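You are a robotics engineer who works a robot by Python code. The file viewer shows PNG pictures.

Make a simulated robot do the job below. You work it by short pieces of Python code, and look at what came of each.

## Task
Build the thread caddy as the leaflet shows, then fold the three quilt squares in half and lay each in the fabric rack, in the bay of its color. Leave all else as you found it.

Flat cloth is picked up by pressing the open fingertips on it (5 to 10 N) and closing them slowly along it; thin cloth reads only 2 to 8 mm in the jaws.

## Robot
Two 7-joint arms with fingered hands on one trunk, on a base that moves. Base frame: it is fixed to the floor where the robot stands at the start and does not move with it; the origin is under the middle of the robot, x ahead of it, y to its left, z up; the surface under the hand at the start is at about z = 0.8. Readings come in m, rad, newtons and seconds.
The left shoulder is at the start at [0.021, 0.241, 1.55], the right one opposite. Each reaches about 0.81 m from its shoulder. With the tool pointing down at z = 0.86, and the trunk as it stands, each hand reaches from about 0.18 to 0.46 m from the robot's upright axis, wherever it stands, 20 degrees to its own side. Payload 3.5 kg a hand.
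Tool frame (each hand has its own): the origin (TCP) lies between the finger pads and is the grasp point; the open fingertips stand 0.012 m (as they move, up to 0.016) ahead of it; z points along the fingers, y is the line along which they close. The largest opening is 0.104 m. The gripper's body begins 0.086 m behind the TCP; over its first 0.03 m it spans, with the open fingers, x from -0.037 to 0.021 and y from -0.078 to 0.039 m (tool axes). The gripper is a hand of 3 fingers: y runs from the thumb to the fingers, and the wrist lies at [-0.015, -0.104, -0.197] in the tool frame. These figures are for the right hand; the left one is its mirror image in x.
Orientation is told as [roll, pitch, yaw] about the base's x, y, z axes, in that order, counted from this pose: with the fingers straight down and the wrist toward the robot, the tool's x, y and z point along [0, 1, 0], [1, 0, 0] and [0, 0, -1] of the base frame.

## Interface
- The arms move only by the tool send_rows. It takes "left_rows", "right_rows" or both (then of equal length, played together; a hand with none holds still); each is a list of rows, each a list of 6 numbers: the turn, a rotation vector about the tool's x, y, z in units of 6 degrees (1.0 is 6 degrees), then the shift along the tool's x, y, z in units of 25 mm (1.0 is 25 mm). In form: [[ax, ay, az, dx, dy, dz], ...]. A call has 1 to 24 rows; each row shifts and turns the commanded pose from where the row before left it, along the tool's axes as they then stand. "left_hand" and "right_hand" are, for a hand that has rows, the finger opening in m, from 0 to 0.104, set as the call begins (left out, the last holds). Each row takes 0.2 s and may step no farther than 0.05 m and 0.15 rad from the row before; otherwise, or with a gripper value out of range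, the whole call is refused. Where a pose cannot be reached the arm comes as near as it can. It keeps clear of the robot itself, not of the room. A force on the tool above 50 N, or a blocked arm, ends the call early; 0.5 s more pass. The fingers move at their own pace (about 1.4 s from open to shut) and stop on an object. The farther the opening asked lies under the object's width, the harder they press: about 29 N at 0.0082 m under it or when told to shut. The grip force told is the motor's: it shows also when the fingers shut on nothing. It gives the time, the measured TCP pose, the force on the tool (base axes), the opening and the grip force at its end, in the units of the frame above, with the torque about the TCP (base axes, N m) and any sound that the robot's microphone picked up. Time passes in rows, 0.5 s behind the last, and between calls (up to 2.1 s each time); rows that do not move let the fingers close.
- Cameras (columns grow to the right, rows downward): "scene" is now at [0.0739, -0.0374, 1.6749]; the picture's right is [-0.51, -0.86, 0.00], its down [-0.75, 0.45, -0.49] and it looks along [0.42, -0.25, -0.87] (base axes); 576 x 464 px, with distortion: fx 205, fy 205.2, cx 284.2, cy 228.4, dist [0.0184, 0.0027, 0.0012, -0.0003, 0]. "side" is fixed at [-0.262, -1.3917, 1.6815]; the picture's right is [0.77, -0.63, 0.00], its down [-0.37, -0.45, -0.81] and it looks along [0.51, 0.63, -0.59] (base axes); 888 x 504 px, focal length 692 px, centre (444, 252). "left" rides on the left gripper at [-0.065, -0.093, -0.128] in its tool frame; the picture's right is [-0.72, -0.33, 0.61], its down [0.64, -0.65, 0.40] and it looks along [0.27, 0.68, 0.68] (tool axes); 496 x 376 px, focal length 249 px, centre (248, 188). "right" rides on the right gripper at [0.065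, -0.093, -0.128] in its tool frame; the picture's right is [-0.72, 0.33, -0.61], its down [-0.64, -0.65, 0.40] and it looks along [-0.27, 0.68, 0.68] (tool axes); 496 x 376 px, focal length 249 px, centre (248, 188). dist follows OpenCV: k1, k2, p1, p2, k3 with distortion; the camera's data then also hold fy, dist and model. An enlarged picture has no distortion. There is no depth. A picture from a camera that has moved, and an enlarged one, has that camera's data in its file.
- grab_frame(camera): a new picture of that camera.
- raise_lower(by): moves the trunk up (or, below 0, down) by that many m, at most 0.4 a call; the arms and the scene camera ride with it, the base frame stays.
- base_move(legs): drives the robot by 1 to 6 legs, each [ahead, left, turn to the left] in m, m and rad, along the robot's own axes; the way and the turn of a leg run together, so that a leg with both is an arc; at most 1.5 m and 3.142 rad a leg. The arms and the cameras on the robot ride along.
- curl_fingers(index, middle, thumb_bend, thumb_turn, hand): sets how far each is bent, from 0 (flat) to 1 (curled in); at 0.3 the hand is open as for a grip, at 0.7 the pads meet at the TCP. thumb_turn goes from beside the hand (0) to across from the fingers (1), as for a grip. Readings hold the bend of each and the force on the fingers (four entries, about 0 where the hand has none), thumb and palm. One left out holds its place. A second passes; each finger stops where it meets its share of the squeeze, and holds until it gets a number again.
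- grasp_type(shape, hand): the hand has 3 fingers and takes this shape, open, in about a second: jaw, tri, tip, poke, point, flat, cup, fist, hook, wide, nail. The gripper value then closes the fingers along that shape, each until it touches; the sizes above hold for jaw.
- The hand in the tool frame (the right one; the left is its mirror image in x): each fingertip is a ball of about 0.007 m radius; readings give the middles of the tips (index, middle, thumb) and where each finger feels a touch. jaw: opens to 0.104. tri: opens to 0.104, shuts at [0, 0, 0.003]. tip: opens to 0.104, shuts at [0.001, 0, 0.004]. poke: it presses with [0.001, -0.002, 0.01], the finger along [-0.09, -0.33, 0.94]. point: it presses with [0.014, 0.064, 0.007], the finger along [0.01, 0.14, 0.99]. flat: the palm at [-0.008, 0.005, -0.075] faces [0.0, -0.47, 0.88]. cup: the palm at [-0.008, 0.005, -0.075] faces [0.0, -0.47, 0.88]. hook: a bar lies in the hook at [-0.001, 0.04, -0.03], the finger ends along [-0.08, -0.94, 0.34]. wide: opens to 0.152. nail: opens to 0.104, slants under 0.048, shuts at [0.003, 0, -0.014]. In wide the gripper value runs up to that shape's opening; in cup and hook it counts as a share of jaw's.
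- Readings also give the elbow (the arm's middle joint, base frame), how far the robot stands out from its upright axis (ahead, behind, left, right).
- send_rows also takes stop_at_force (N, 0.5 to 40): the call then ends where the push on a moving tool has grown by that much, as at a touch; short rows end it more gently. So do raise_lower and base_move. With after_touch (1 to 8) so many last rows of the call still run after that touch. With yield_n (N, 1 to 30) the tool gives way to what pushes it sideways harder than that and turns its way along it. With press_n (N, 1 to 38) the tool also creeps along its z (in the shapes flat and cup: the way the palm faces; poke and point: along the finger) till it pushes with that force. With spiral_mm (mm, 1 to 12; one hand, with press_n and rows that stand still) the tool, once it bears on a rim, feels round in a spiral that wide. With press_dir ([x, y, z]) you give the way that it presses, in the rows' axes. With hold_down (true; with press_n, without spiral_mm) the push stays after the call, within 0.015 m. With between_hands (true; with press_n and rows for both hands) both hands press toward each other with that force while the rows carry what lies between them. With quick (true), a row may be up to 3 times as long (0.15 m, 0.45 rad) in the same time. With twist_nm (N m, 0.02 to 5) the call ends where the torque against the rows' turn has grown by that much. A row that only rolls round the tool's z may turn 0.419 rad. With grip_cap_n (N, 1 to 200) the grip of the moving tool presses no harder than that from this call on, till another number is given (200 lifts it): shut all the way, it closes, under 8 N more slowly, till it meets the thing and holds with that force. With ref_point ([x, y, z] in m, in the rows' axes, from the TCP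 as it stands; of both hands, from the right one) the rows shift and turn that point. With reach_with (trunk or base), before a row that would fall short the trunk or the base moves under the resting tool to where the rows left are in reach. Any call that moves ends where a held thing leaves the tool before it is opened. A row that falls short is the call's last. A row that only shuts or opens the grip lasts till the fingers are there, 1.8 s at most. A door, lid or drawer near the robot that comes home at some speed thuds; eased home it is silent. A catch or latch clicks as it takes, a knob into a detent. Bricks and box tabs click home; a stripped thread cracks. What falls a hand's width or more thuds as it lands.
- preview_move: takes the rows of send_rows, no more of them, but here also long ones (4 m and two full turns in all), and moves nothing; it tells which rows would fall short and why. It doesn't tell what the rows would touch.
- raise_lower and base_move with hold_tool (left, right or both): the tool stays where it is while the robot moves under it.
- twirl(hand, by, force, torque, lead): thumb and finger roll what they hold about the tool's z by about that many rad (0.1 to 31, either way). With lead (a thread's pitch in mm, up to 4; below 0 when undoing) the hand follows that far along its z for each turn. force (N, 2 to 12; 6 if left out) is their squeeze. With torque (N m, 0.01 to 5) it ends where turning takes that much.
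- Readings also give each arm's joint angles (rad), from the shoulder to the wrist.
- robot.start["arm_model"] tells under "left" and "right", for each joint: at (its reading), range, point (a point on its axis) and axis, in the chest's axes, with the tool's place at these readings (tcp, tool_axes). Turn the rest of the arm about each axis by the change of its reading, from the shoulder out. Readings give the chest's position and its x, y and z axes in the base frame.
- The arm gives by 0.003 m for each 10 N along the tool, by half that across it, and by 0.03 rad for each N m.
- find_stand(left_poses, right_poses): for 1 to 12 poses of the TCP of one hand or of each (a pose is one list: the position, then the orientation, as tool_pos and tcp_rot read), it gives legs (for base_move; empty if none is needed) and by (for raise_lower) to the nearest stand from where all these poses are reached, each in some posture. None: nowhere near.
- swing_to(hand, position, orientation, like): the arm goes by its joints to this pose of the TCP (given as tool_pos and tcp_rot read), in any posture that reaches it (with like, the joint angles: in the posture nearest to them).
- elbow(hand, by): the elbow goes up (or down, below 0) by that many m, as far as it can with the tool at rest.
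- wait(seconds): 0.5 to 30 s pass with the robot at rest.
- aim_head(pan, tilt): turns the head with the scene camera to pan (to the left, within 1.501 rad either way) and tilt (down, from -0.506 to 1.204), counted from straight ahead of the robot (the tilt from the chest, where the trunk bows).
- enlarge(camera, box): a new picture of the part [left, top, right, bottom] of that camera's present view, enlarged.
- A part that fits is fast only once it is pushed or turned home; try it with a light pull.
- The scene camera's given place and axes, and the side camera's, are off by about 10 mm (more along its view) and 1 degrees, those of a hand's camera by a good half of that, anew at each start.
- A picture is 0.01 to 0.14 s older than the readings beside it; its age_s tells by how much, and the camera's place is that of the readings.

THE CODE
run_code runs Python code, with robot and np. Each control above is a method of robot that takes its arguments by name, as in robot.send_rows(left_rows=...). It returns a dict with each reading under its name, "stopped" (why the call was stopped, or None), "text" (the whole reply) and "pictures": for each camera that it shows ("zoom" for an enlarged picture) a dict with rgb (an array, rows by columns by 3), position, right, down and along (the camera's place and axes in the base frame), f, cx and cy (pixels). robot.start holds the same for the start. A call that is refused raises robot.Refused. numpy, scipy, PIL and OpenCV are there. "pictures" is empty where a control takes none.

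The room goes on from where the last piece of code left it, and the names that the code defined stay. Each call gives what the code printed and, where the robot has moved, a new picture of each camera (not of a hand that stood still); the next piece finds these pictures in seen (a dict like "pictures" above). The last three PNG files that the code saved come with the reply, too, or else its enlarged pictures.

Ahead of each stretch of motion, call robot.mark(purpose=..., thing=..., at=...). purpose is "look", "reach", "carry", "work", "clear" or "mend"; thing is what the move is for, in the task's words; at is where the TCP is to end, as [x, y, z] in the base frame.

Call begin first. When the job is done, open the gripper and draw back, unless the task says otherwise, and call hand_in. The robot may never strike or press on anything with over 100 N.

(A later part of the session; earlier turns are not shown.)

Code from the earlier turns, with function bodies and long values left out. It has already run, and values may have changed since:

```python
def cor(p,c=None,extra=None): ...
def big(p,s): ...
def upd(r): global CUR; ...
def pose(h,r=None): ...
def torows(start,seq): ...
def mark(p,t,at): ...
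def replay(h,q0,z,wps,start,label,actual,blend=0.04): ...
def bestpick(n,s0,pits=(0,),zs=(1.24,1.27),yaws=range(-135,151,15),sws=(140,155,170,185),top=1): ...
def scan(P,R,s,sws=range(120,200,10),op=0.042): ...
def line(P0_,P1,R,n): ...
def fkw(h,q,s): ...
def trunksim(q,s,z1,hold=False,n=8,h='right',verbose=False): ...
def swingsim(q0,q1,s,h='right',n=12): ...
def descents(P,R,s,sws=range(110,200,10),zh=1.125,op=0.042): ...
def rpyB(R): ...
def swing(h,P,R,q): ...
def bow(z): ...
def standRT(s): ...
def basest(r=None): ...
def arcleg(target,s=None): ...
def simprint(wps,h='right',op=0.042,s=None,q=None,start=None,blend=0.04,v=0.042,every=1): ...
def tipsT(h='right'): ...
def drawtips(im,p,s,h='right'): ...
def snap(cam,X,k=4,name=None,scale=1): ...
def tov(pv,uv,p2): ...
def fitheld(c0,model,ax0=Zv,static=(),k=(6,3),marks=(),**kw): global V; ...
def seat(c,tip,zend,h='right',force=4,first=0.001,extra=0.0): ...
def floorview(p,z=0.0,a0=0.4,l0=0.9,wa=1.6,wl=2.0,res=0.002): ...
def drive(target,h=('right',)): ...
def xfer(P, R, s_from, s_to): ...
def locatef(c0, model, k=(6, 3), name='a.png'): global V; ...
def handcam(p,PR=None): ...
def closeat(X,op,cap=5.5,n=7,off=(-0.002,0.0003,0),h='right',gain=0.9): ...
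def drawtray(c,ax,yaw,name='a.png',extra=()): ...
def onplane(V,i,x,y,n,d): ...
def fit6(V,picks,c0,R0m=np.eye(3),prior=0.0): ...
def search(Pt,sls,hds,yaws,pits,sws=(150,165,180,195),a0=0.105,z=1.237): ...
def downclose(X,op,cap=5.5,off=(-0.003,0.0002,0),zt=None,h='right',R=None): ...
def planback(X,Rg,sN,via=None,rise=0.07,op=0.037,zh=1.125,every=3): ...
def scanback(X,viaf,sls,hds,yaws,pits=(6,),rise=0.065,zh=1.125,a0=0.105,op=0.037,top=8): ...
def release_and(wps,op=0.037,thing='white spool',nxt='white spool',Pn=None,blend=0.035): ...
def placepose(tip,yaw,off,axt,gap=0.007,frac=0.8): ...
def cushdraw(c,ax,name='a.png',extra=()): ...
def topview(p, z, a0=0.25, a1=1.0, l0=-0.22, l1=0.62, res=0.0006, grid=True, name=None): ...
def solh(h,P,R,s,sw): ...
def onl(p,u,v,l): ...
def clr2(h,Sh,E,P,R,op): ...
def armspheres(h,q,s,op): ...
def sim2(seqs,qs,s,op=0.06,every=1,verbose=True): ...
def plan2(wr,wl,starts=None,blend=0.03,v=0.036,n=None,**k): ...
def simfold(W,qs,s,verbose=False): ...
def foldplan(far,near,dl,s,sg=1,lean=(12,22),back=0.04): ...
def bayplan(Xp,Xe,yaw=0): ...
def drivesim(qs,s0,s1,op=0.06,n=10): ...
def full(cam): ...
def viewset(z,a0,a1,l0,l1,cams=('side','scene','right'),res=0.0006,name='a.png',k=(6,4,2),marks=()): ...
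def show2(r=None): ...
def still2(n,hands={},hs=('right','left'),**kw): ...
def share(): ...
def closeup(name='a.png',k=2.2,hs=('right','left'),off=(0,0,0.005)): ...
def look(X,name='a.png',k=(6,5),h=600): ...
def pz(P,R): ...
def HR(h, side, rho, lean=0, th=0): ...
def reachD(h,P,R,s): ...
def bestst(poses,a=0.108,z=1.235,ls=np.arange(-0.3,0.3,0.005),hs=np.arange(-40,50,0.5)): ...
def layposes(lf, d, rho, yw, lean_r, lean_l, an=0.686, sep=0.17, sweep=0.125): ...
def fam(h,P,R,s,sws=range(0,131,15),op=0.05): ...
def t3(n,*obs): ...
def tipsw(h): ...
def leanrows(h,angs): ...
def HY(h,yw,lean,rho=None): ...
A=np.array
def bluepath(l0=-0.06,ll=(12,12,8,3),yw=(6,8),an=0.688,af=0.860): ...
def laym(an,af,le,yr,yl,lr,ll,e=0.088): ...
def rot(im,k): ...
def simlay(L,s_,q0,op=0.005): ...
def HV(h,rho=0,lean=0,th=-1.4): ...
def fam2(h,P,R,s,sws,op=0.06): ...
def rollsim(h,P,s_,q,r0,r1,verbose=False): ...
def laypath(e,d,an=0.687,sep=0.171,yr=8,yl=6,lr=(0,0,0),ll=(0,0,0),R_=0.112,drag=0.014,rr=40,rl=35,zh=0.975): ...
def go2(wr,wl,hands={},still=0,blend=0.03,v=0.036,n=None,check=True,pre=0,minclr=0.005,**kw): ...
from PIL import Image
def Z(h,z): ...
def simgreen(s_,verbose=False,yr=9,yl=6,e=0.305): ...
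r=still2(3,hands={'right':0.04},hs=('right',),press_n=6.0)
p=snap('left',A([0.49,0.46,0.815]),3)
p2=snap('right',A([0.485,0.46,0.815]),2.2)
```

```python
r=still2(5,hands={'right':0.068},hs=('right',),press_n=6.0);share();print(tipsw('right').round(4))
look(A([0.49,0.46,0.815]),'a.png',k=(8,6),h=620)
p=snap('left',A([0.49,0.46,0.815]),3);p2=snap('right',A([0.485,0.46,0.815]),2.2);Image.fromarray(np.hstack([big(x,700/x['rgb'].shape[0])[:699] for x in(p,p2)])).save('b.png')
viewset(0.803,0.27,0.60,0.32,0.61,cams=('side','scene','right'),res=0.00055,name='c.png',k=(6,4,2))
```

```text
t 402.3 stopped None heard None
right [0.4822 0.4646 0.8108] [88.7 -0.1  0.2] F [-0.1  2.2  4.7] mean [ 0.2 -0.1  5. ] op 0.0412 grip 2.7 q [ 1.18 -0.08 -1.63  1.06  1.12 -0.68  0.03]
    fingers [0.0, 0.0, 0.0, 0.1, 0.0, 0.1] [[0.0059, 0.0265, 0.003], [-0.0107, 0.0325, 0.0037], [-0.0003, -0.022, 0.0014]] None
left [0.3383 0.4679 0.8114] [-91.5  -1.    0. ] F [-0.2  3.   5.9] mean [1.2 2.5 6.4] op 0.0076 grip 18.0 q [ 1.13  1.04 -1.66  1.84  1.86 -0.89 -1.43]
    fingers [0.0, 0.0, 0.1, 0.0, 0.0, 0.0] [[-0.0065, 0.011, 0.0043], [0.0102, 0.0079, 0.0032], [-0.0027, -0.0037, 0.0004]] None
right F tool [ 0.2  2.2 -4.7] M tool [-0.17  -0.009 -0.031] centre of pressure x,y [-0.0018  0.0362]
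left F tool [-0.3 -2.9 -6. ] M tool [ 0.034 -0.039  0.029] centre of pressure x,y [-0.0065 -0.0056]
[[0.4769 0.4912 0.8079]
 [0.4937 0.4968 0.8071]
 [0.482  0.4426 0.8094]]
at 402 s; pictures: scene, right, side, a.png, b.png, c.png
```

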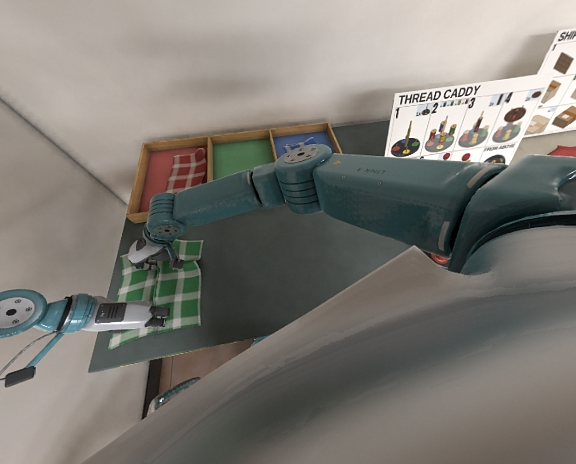

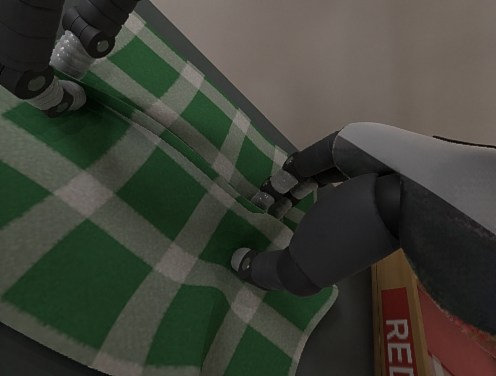

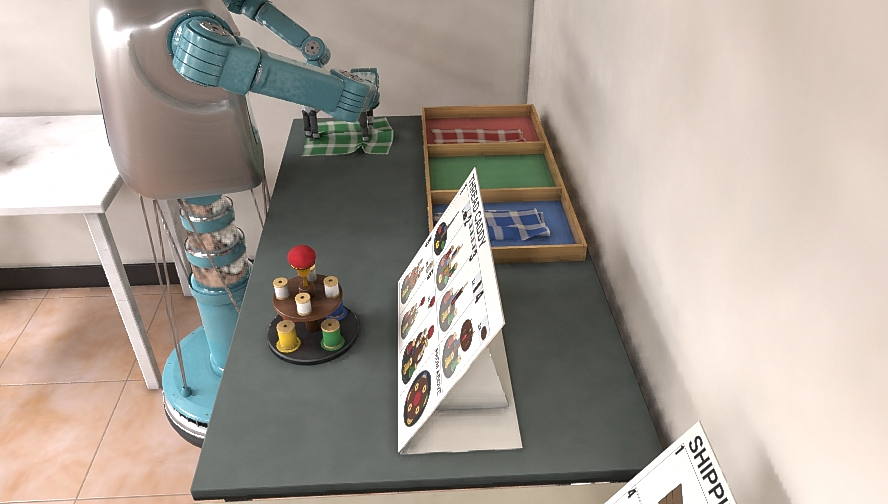

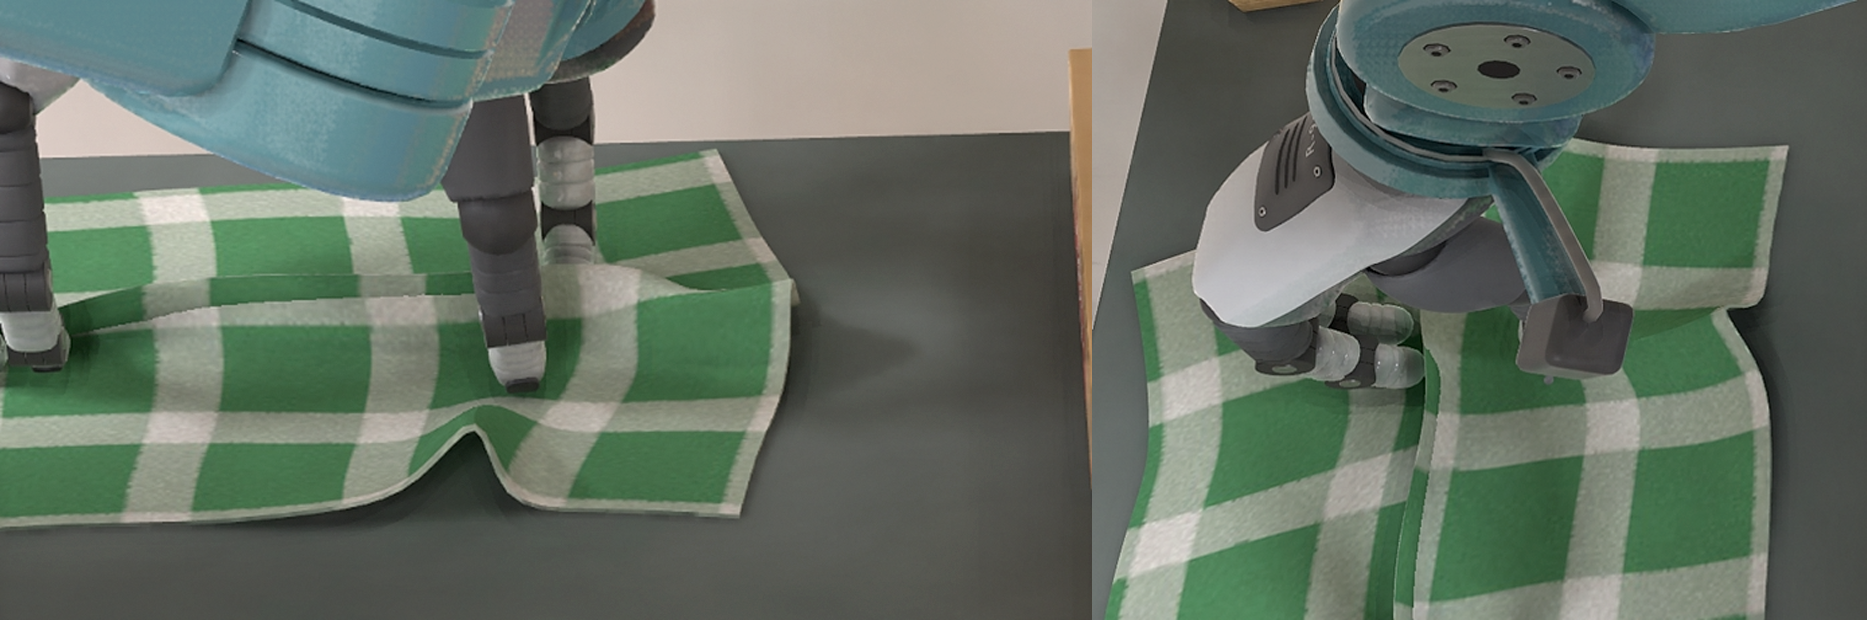

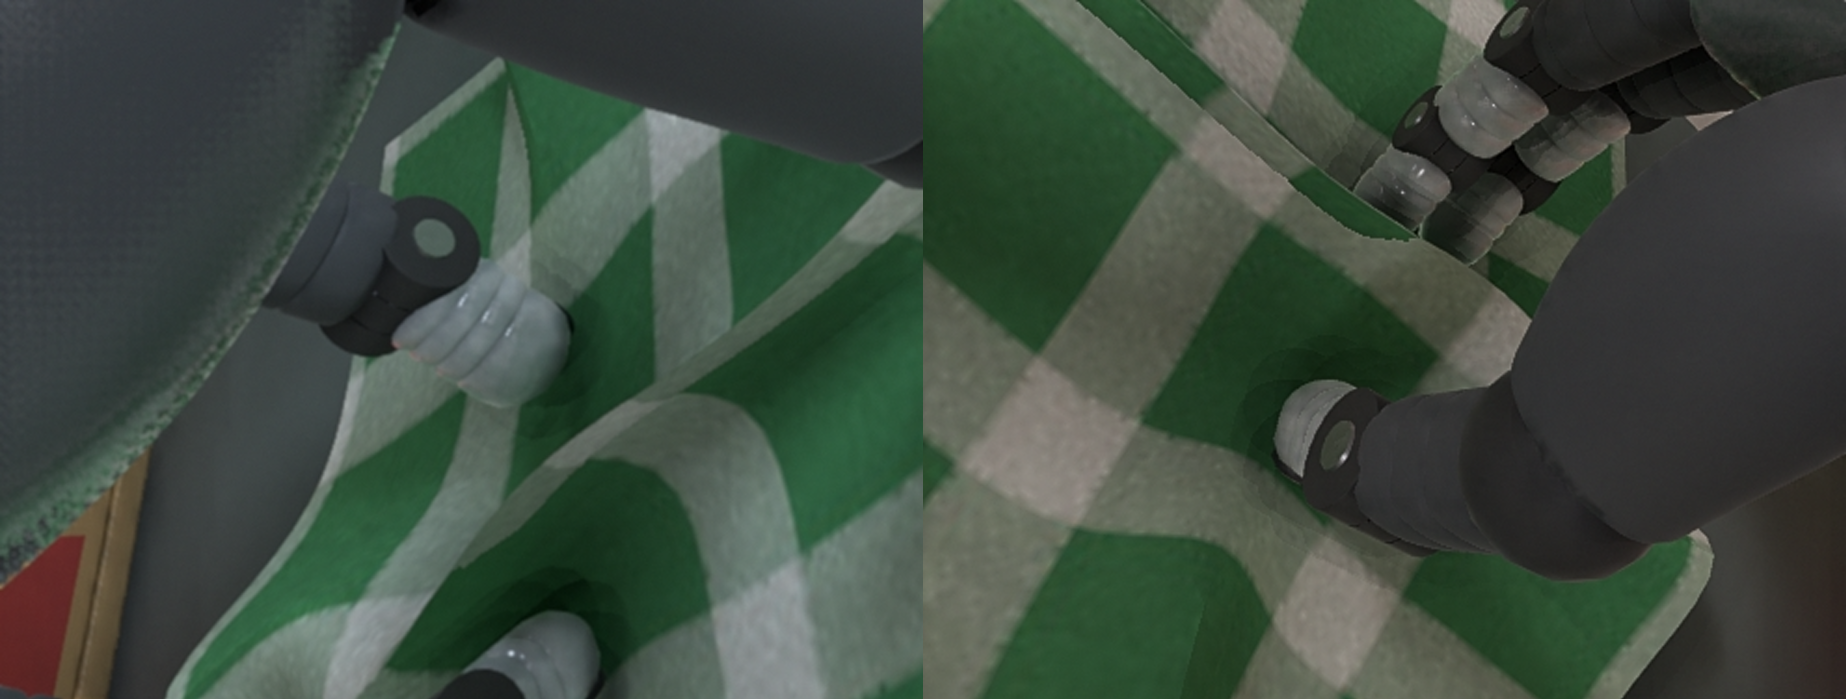

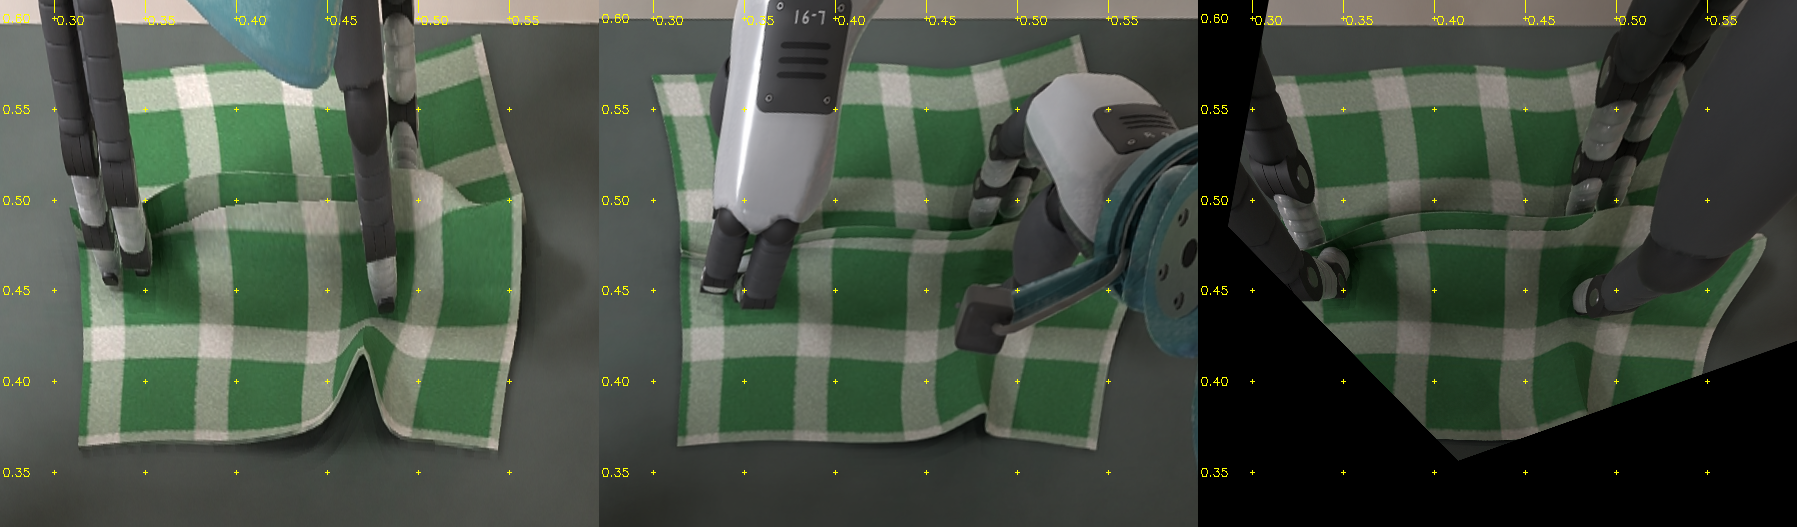

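```python
P,R=pose('right')
rows=torows((P,R),[(P+[0,0,0.009],R),(P+[0,0,0.015],R)])
r=upd(robot.send_rows(right_rows=rows,right_hand=0.06));show2(r);print(tipsw('right').round(4))
look(A([0.49,0.46,0.815]),'a.png',k=(8,6),h=620)
p=snap('left',A([0.50,0.46,0.815]),3);p2=snap('right',A([0.50,0.46,0.815]),2.0);Image.fromarray(np.hstack([big(x,700/x['rgb'].shape[0])[:699] for x in(p,p2)])).save('b.png')
viewset(0.803,0.27,0.60,0.32,0.61,cams=('side','scene','right'),res=0.00055,name='c.png',k=(6,4,2))
```

```text
t 403.2 stopped None heard None
right [0.4837 0.4624 0.8248] [88.8  0.2  0.2] F [-0.8 -0.6 -0.3] mean [0] op 0.0586 grip 0.1 q [ 1.2  -0.06 -1.62  1.12  1.11 -0.71  0.06]
    fingers [0.0, 0.0, 0.0, 0.1, 0.0, 0.0] [[0.0052, 0.0371, 0.0041], [-0.0107, 0.0362, 0.0041], [-0.0007, -0.0381, 0.0027]] None
left [0.3384 0.468  0.8114] [-91.5  -1.    0. ] F [-0.5  3.6  5.8] mean [0] op 0.0079 grip 17.1 q [ 1.13  1.04 -1.66  1.84  1.86 -0.89 -1.43]
    fingers [0.0, 0.0, 0.1, 0.0, 0.1, 0.0] [[-0.0065, 0.011, 0.0043], [0.0102, 0.0079, 0.0032], [-0.0027, -0.0037, 0.0004]] None
[[0.4792 0.4996 0.8206]
 [0.4951 0.4984 0.8205]
 [0.4836 0.4243 0.8222]]
at 403 s; pictures: scene, right, side, a.png, b.png, c.png
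```

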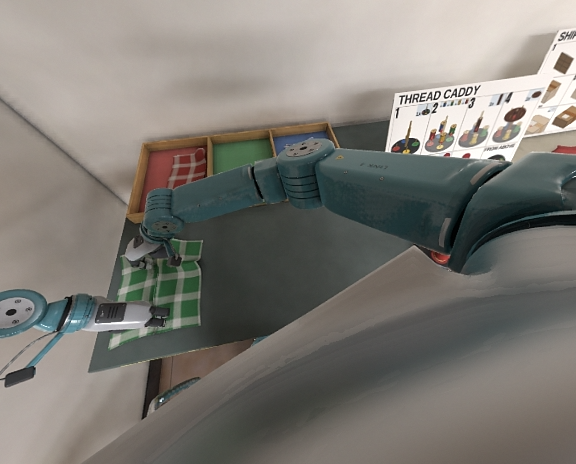

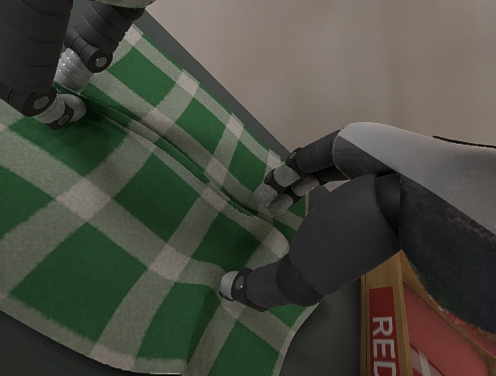

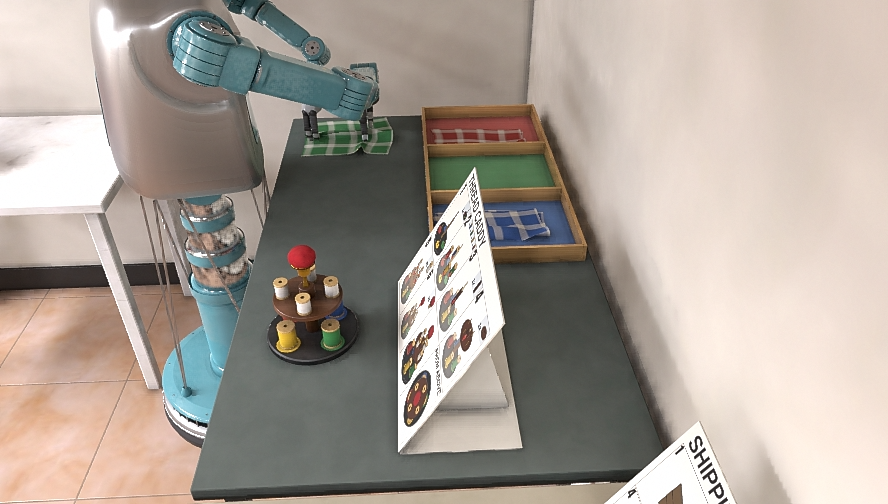

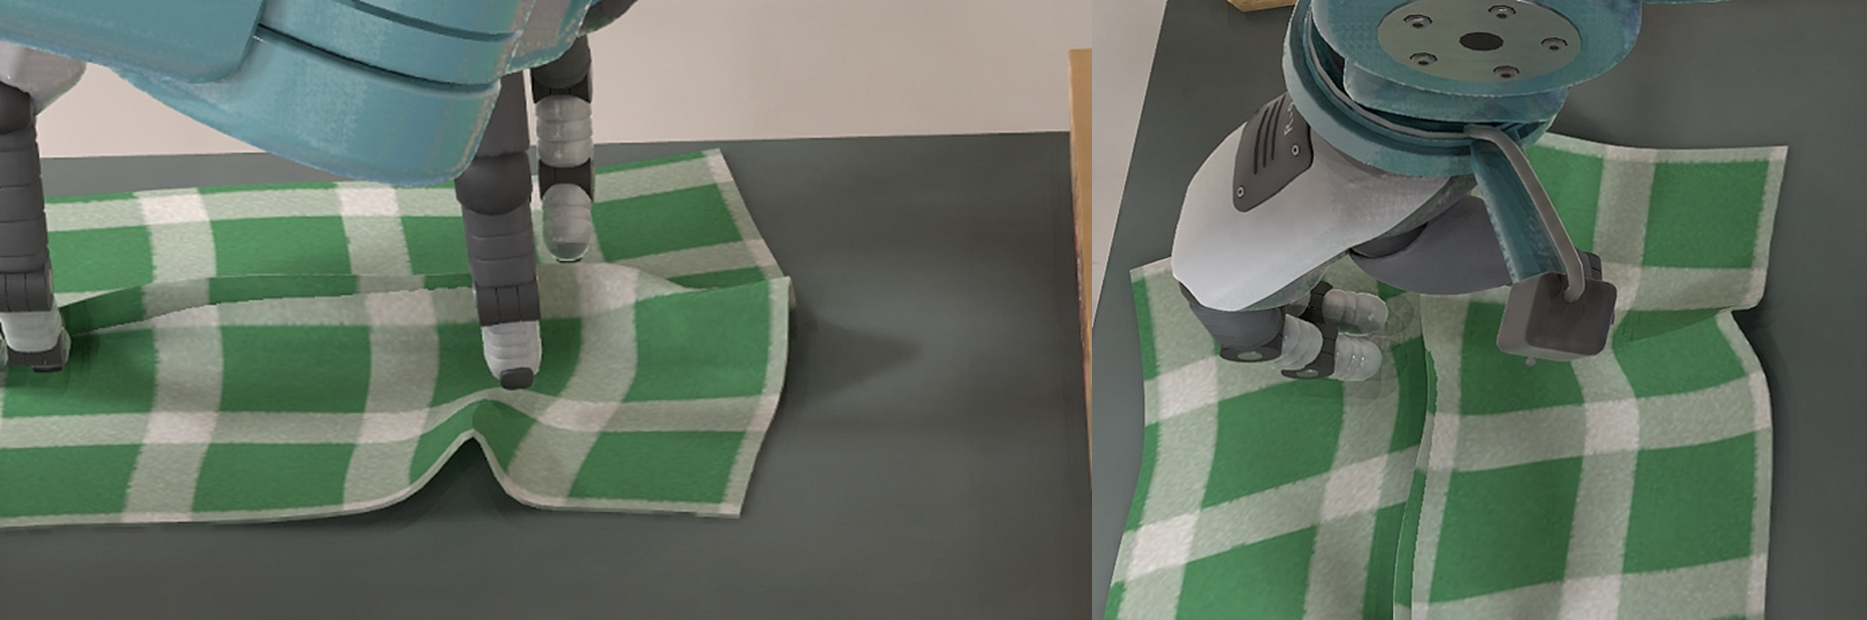

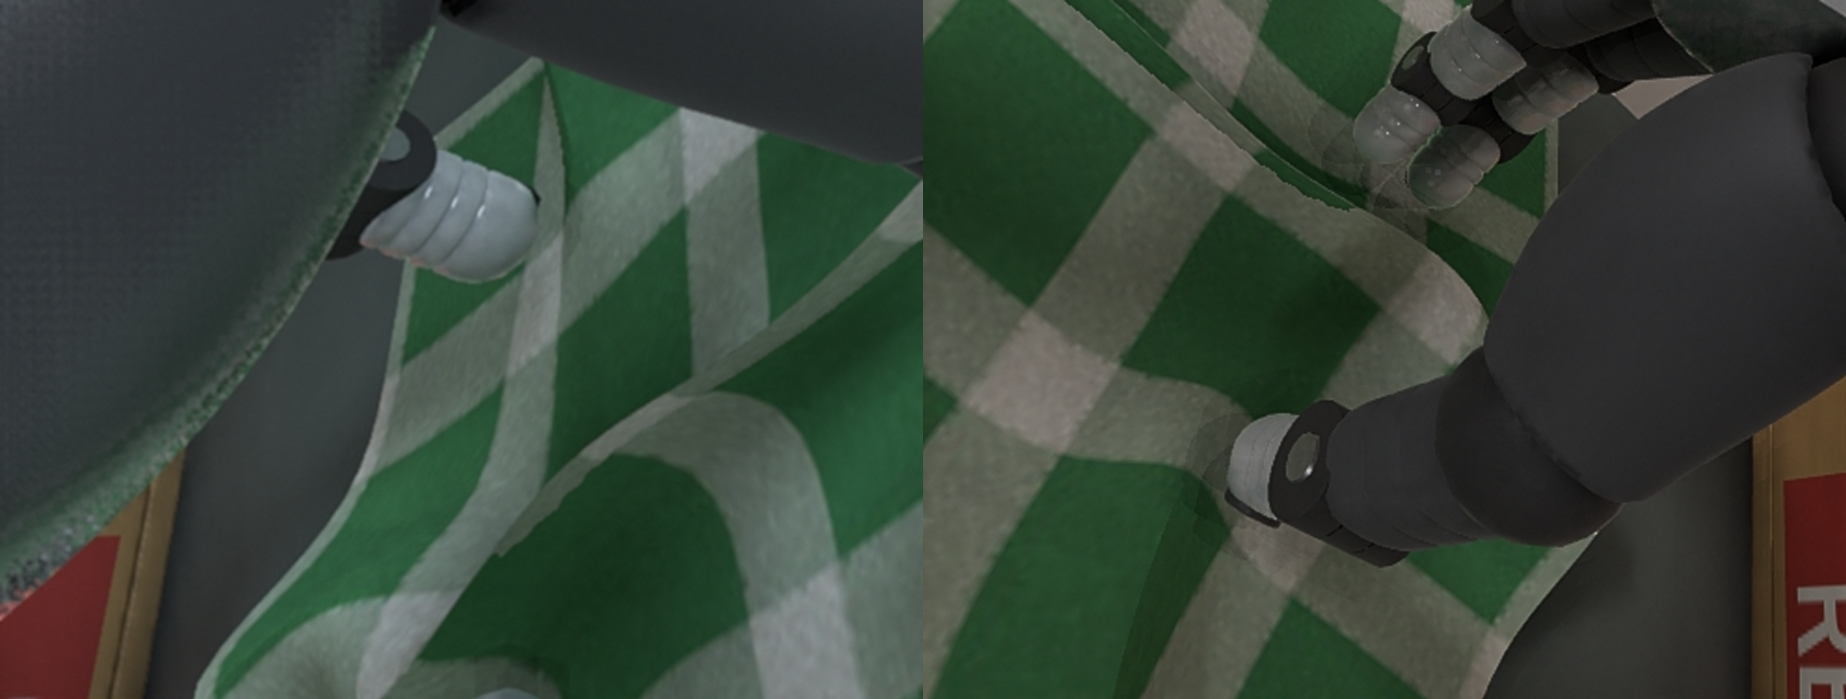

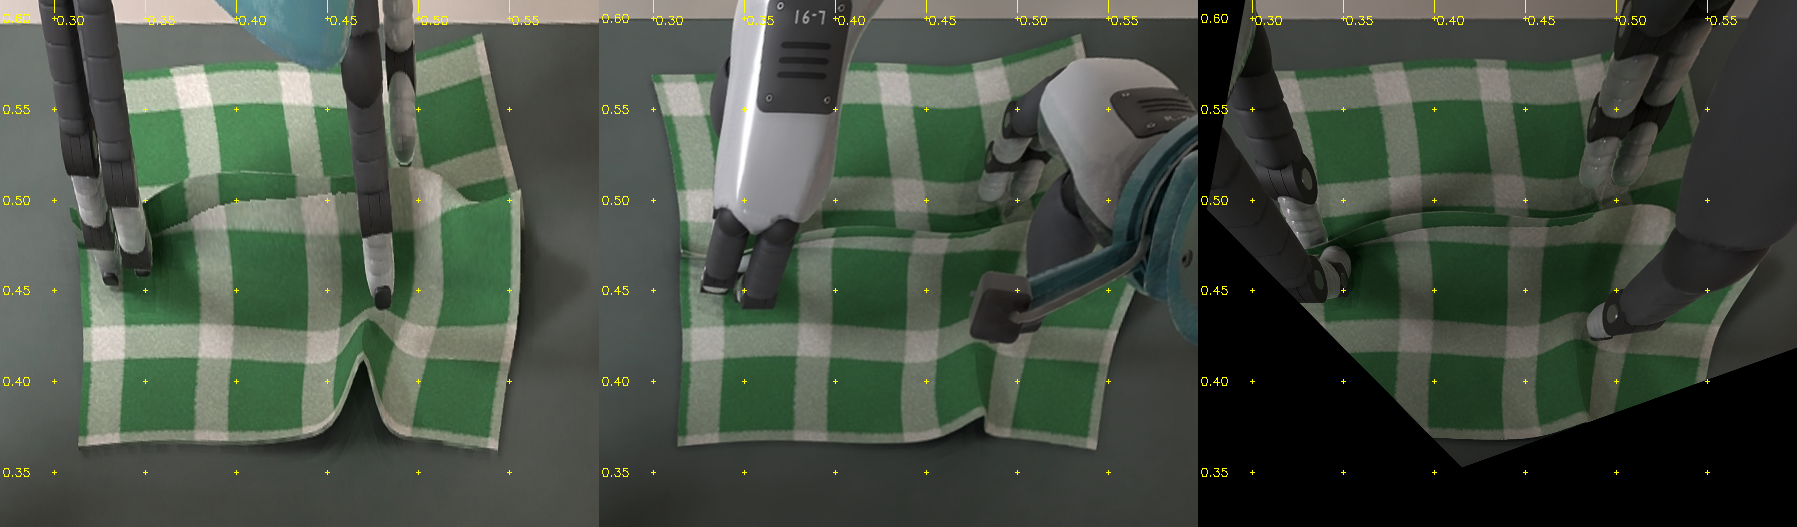

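```python
pl=snap('left',A([0.545,0.47,0.815]),3.5);ps=snap('side',A([0.535,0.47,0.815]),12);pc=snap('scene',A([0.535,0.47,0.815]),8)
Image.fromarray(big(pl,2)).save('a.png');Image.fromarray(big(ps,1.4)).save('b.png');Image.fromarray(big(pc,1.6)).save('c.png')
print(pl['rgb'].shape,ps['rgb'].shape,pc['rgb'].shape)
```

```text
(376, 496, 3) (504, 888, 3) (461, 576, 3)
at 403 s; pictures: a.png, b.png, c.png
```

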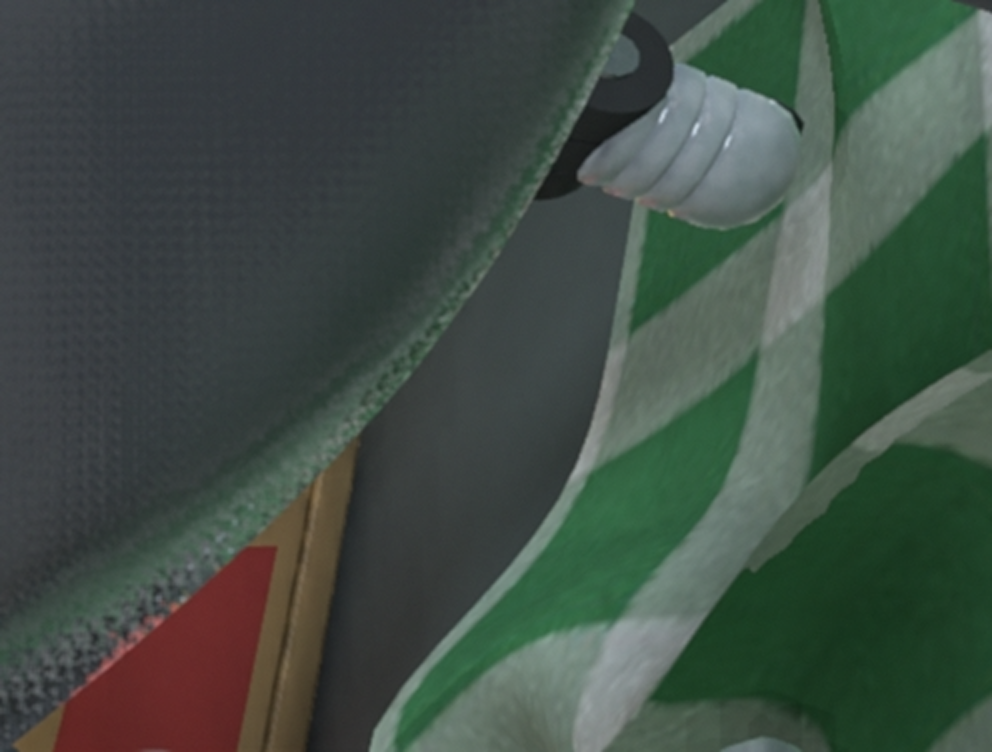

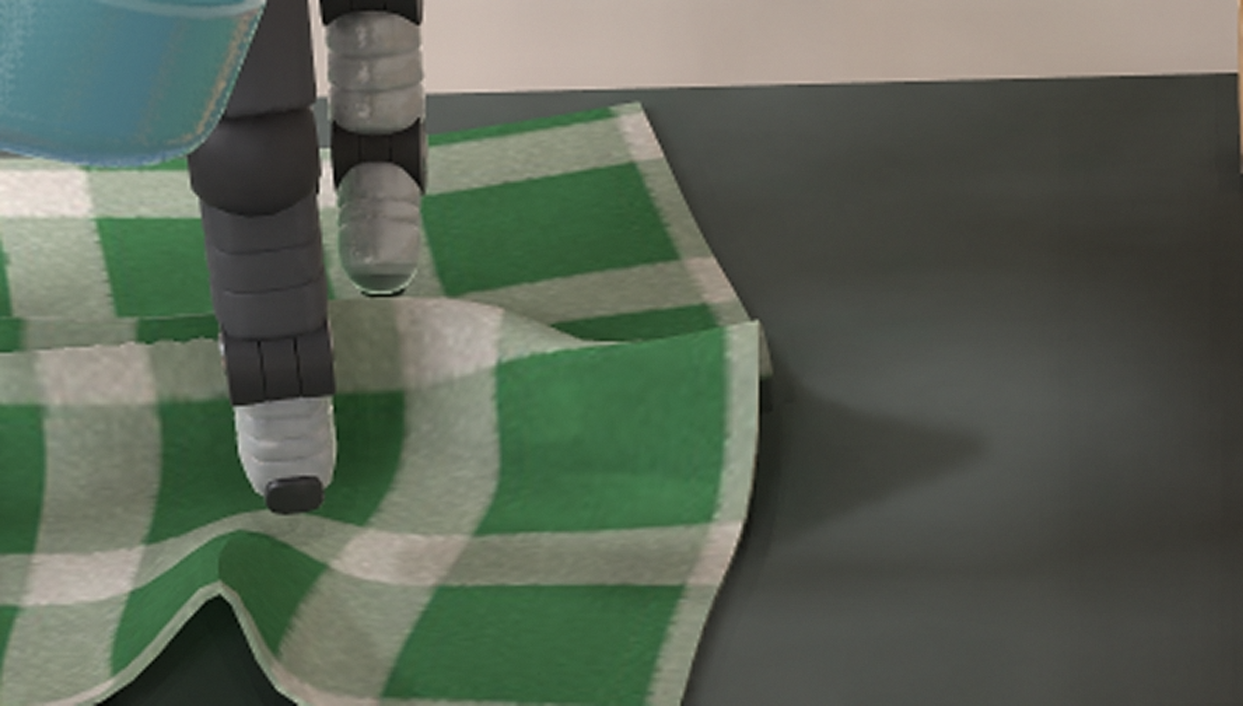

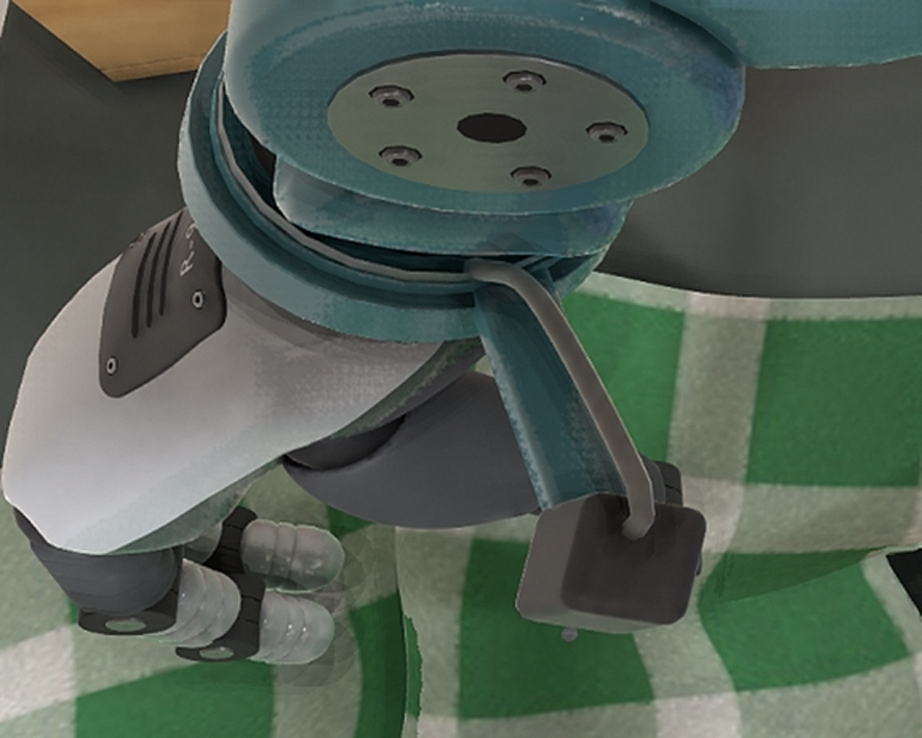

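```python
X1=t3('far crest',(cor(ps),1.4,758,321),(cor(pl),2,374,738))
X2=t3('main crest at stripe far side',(cor(ps),1.4,502,308),(cor(pl),2,590,748))
X3=t3('row-1 stripe far side',(cor(ps),1.4,499,362),(cor(pl),2,612,623))
X4=t3('row-1 stripe near side',(cor(ps),1.4,403,392),(cor(pl),2,690,618))
X5=t3('edge 4th stripe +l',(cor(ps),1.4,744,520),(cor(pl),2,575,474))
viewset(0.821,0.40,0.59,0.40,0.53,cams=('side','scene','right'),res=0.0003,name='b.png',k=(8,6,2))
```

```text
far crest [0.5568 0.4594 0.824 ] [0.0014 0.0014]
main crest at stripe far side [0.514  0.4782 0.8185] [0.0014 0.0014]
row-1 stripe far side [0.5141 0.4647 0.8161] [0.0006 0.0006]
row-1 stripe near side [0.4994 0.4688 0.8117] [0.0022 0.0022]
edge 4th stripe +l [0.5536 0.4287 0.8038] [0.0014 0.0014]
at 403 s; pictures: b.png
```

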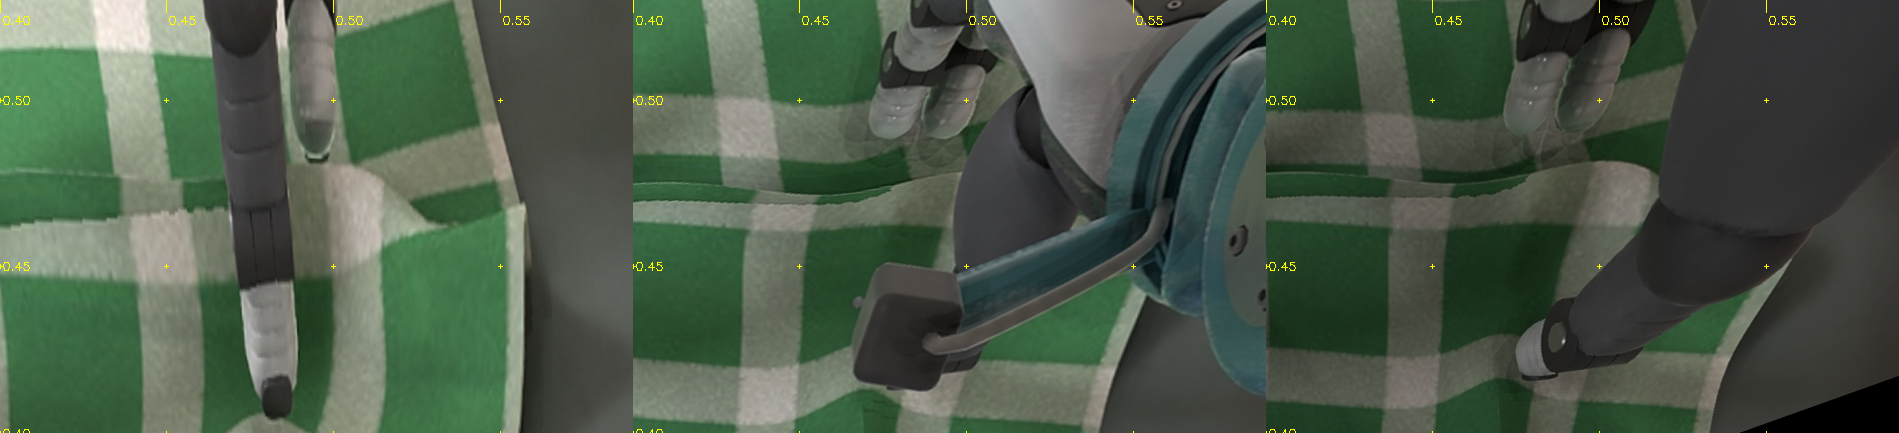

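```python
mark('mend','green quilt square',A([0.529,0.4775,0.812]))
P,R=pose('right');R1=HV('right',0,0.0)
rows=torows((P,R),[(A([0.500,0.468,0.831]),R1),(A([0.524,0.4765,0.832]),R1),(A([0.529,0.4775,0.826]),R1),(A([0.529,0.4775,0.820]),R1),(A([0.529,0.4775,0.8165]),R1)])
r=upd(robot.send_rows(right_rows=rows,right_hand=0.045));show2(r);print(tipsw('right').round(4))
def views():
    look(A([0.51,0.47,0.815]),'a.png',k=(9,6),h=620)
    p=snap('left',A([0.51,0.46,0.815]),3);p2=snap('right',A([0.52,0.475,0.815]),2.0);Image.fromarray(np.hstack([big(x,700/x['rgb'].shape[0])[:699] for x in(p,p2)])).save('b.png')
    viewset(0.803,0.27,0.60,0.32,0.61,cams=('side','scene','right'),res=0.00055,name='c.png',k=(6,4,2))
views()
```

```text
t 404.4 stopped None heard None
right [0.5285 0.4767 0.8149] [88.3  0.5 -0.2] F [ 0.6 -0.2  0.1] mean [0] op 0.0443 grip 0.0 q [ 1.18 -0.18 -1.53  0.77  1.31 -0.69 -0.3 ]
    fingers [0.0, 0.0, 0.0, 0.1, 0.0, 0.0] [[0.0056, 0.029, 0.0037], [-0.0105, 0.0287, 0.0044], [-0.0005, -0.029, 0.0024]] None
left [0.3384 0.4679 0.8114] [-91.5  -1.    0. ] F [-1.2  3.7  6.2] mean [0] op 0.0079 grip 18.5 q [ 1.13  1.04 -1.66  1.84  1.86 -0.89 -1.43]
    fingers [0.1, 0.0, 0.0, 0.0, 0.0, 0.1] [[-0.0065, 0.011, 0.0043], [0.0102, 0.0079, 0.0032], [-0.0027, -0.0037, 0.0004]] None
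[[0.5238 0.5058 0.811 ]
 [0.5399 0.5051 0.8103]
 [0.5282 0.4477 0.8127]]
at 404 s; pictures: scene, right, side, a.png, b.png, c.png
```

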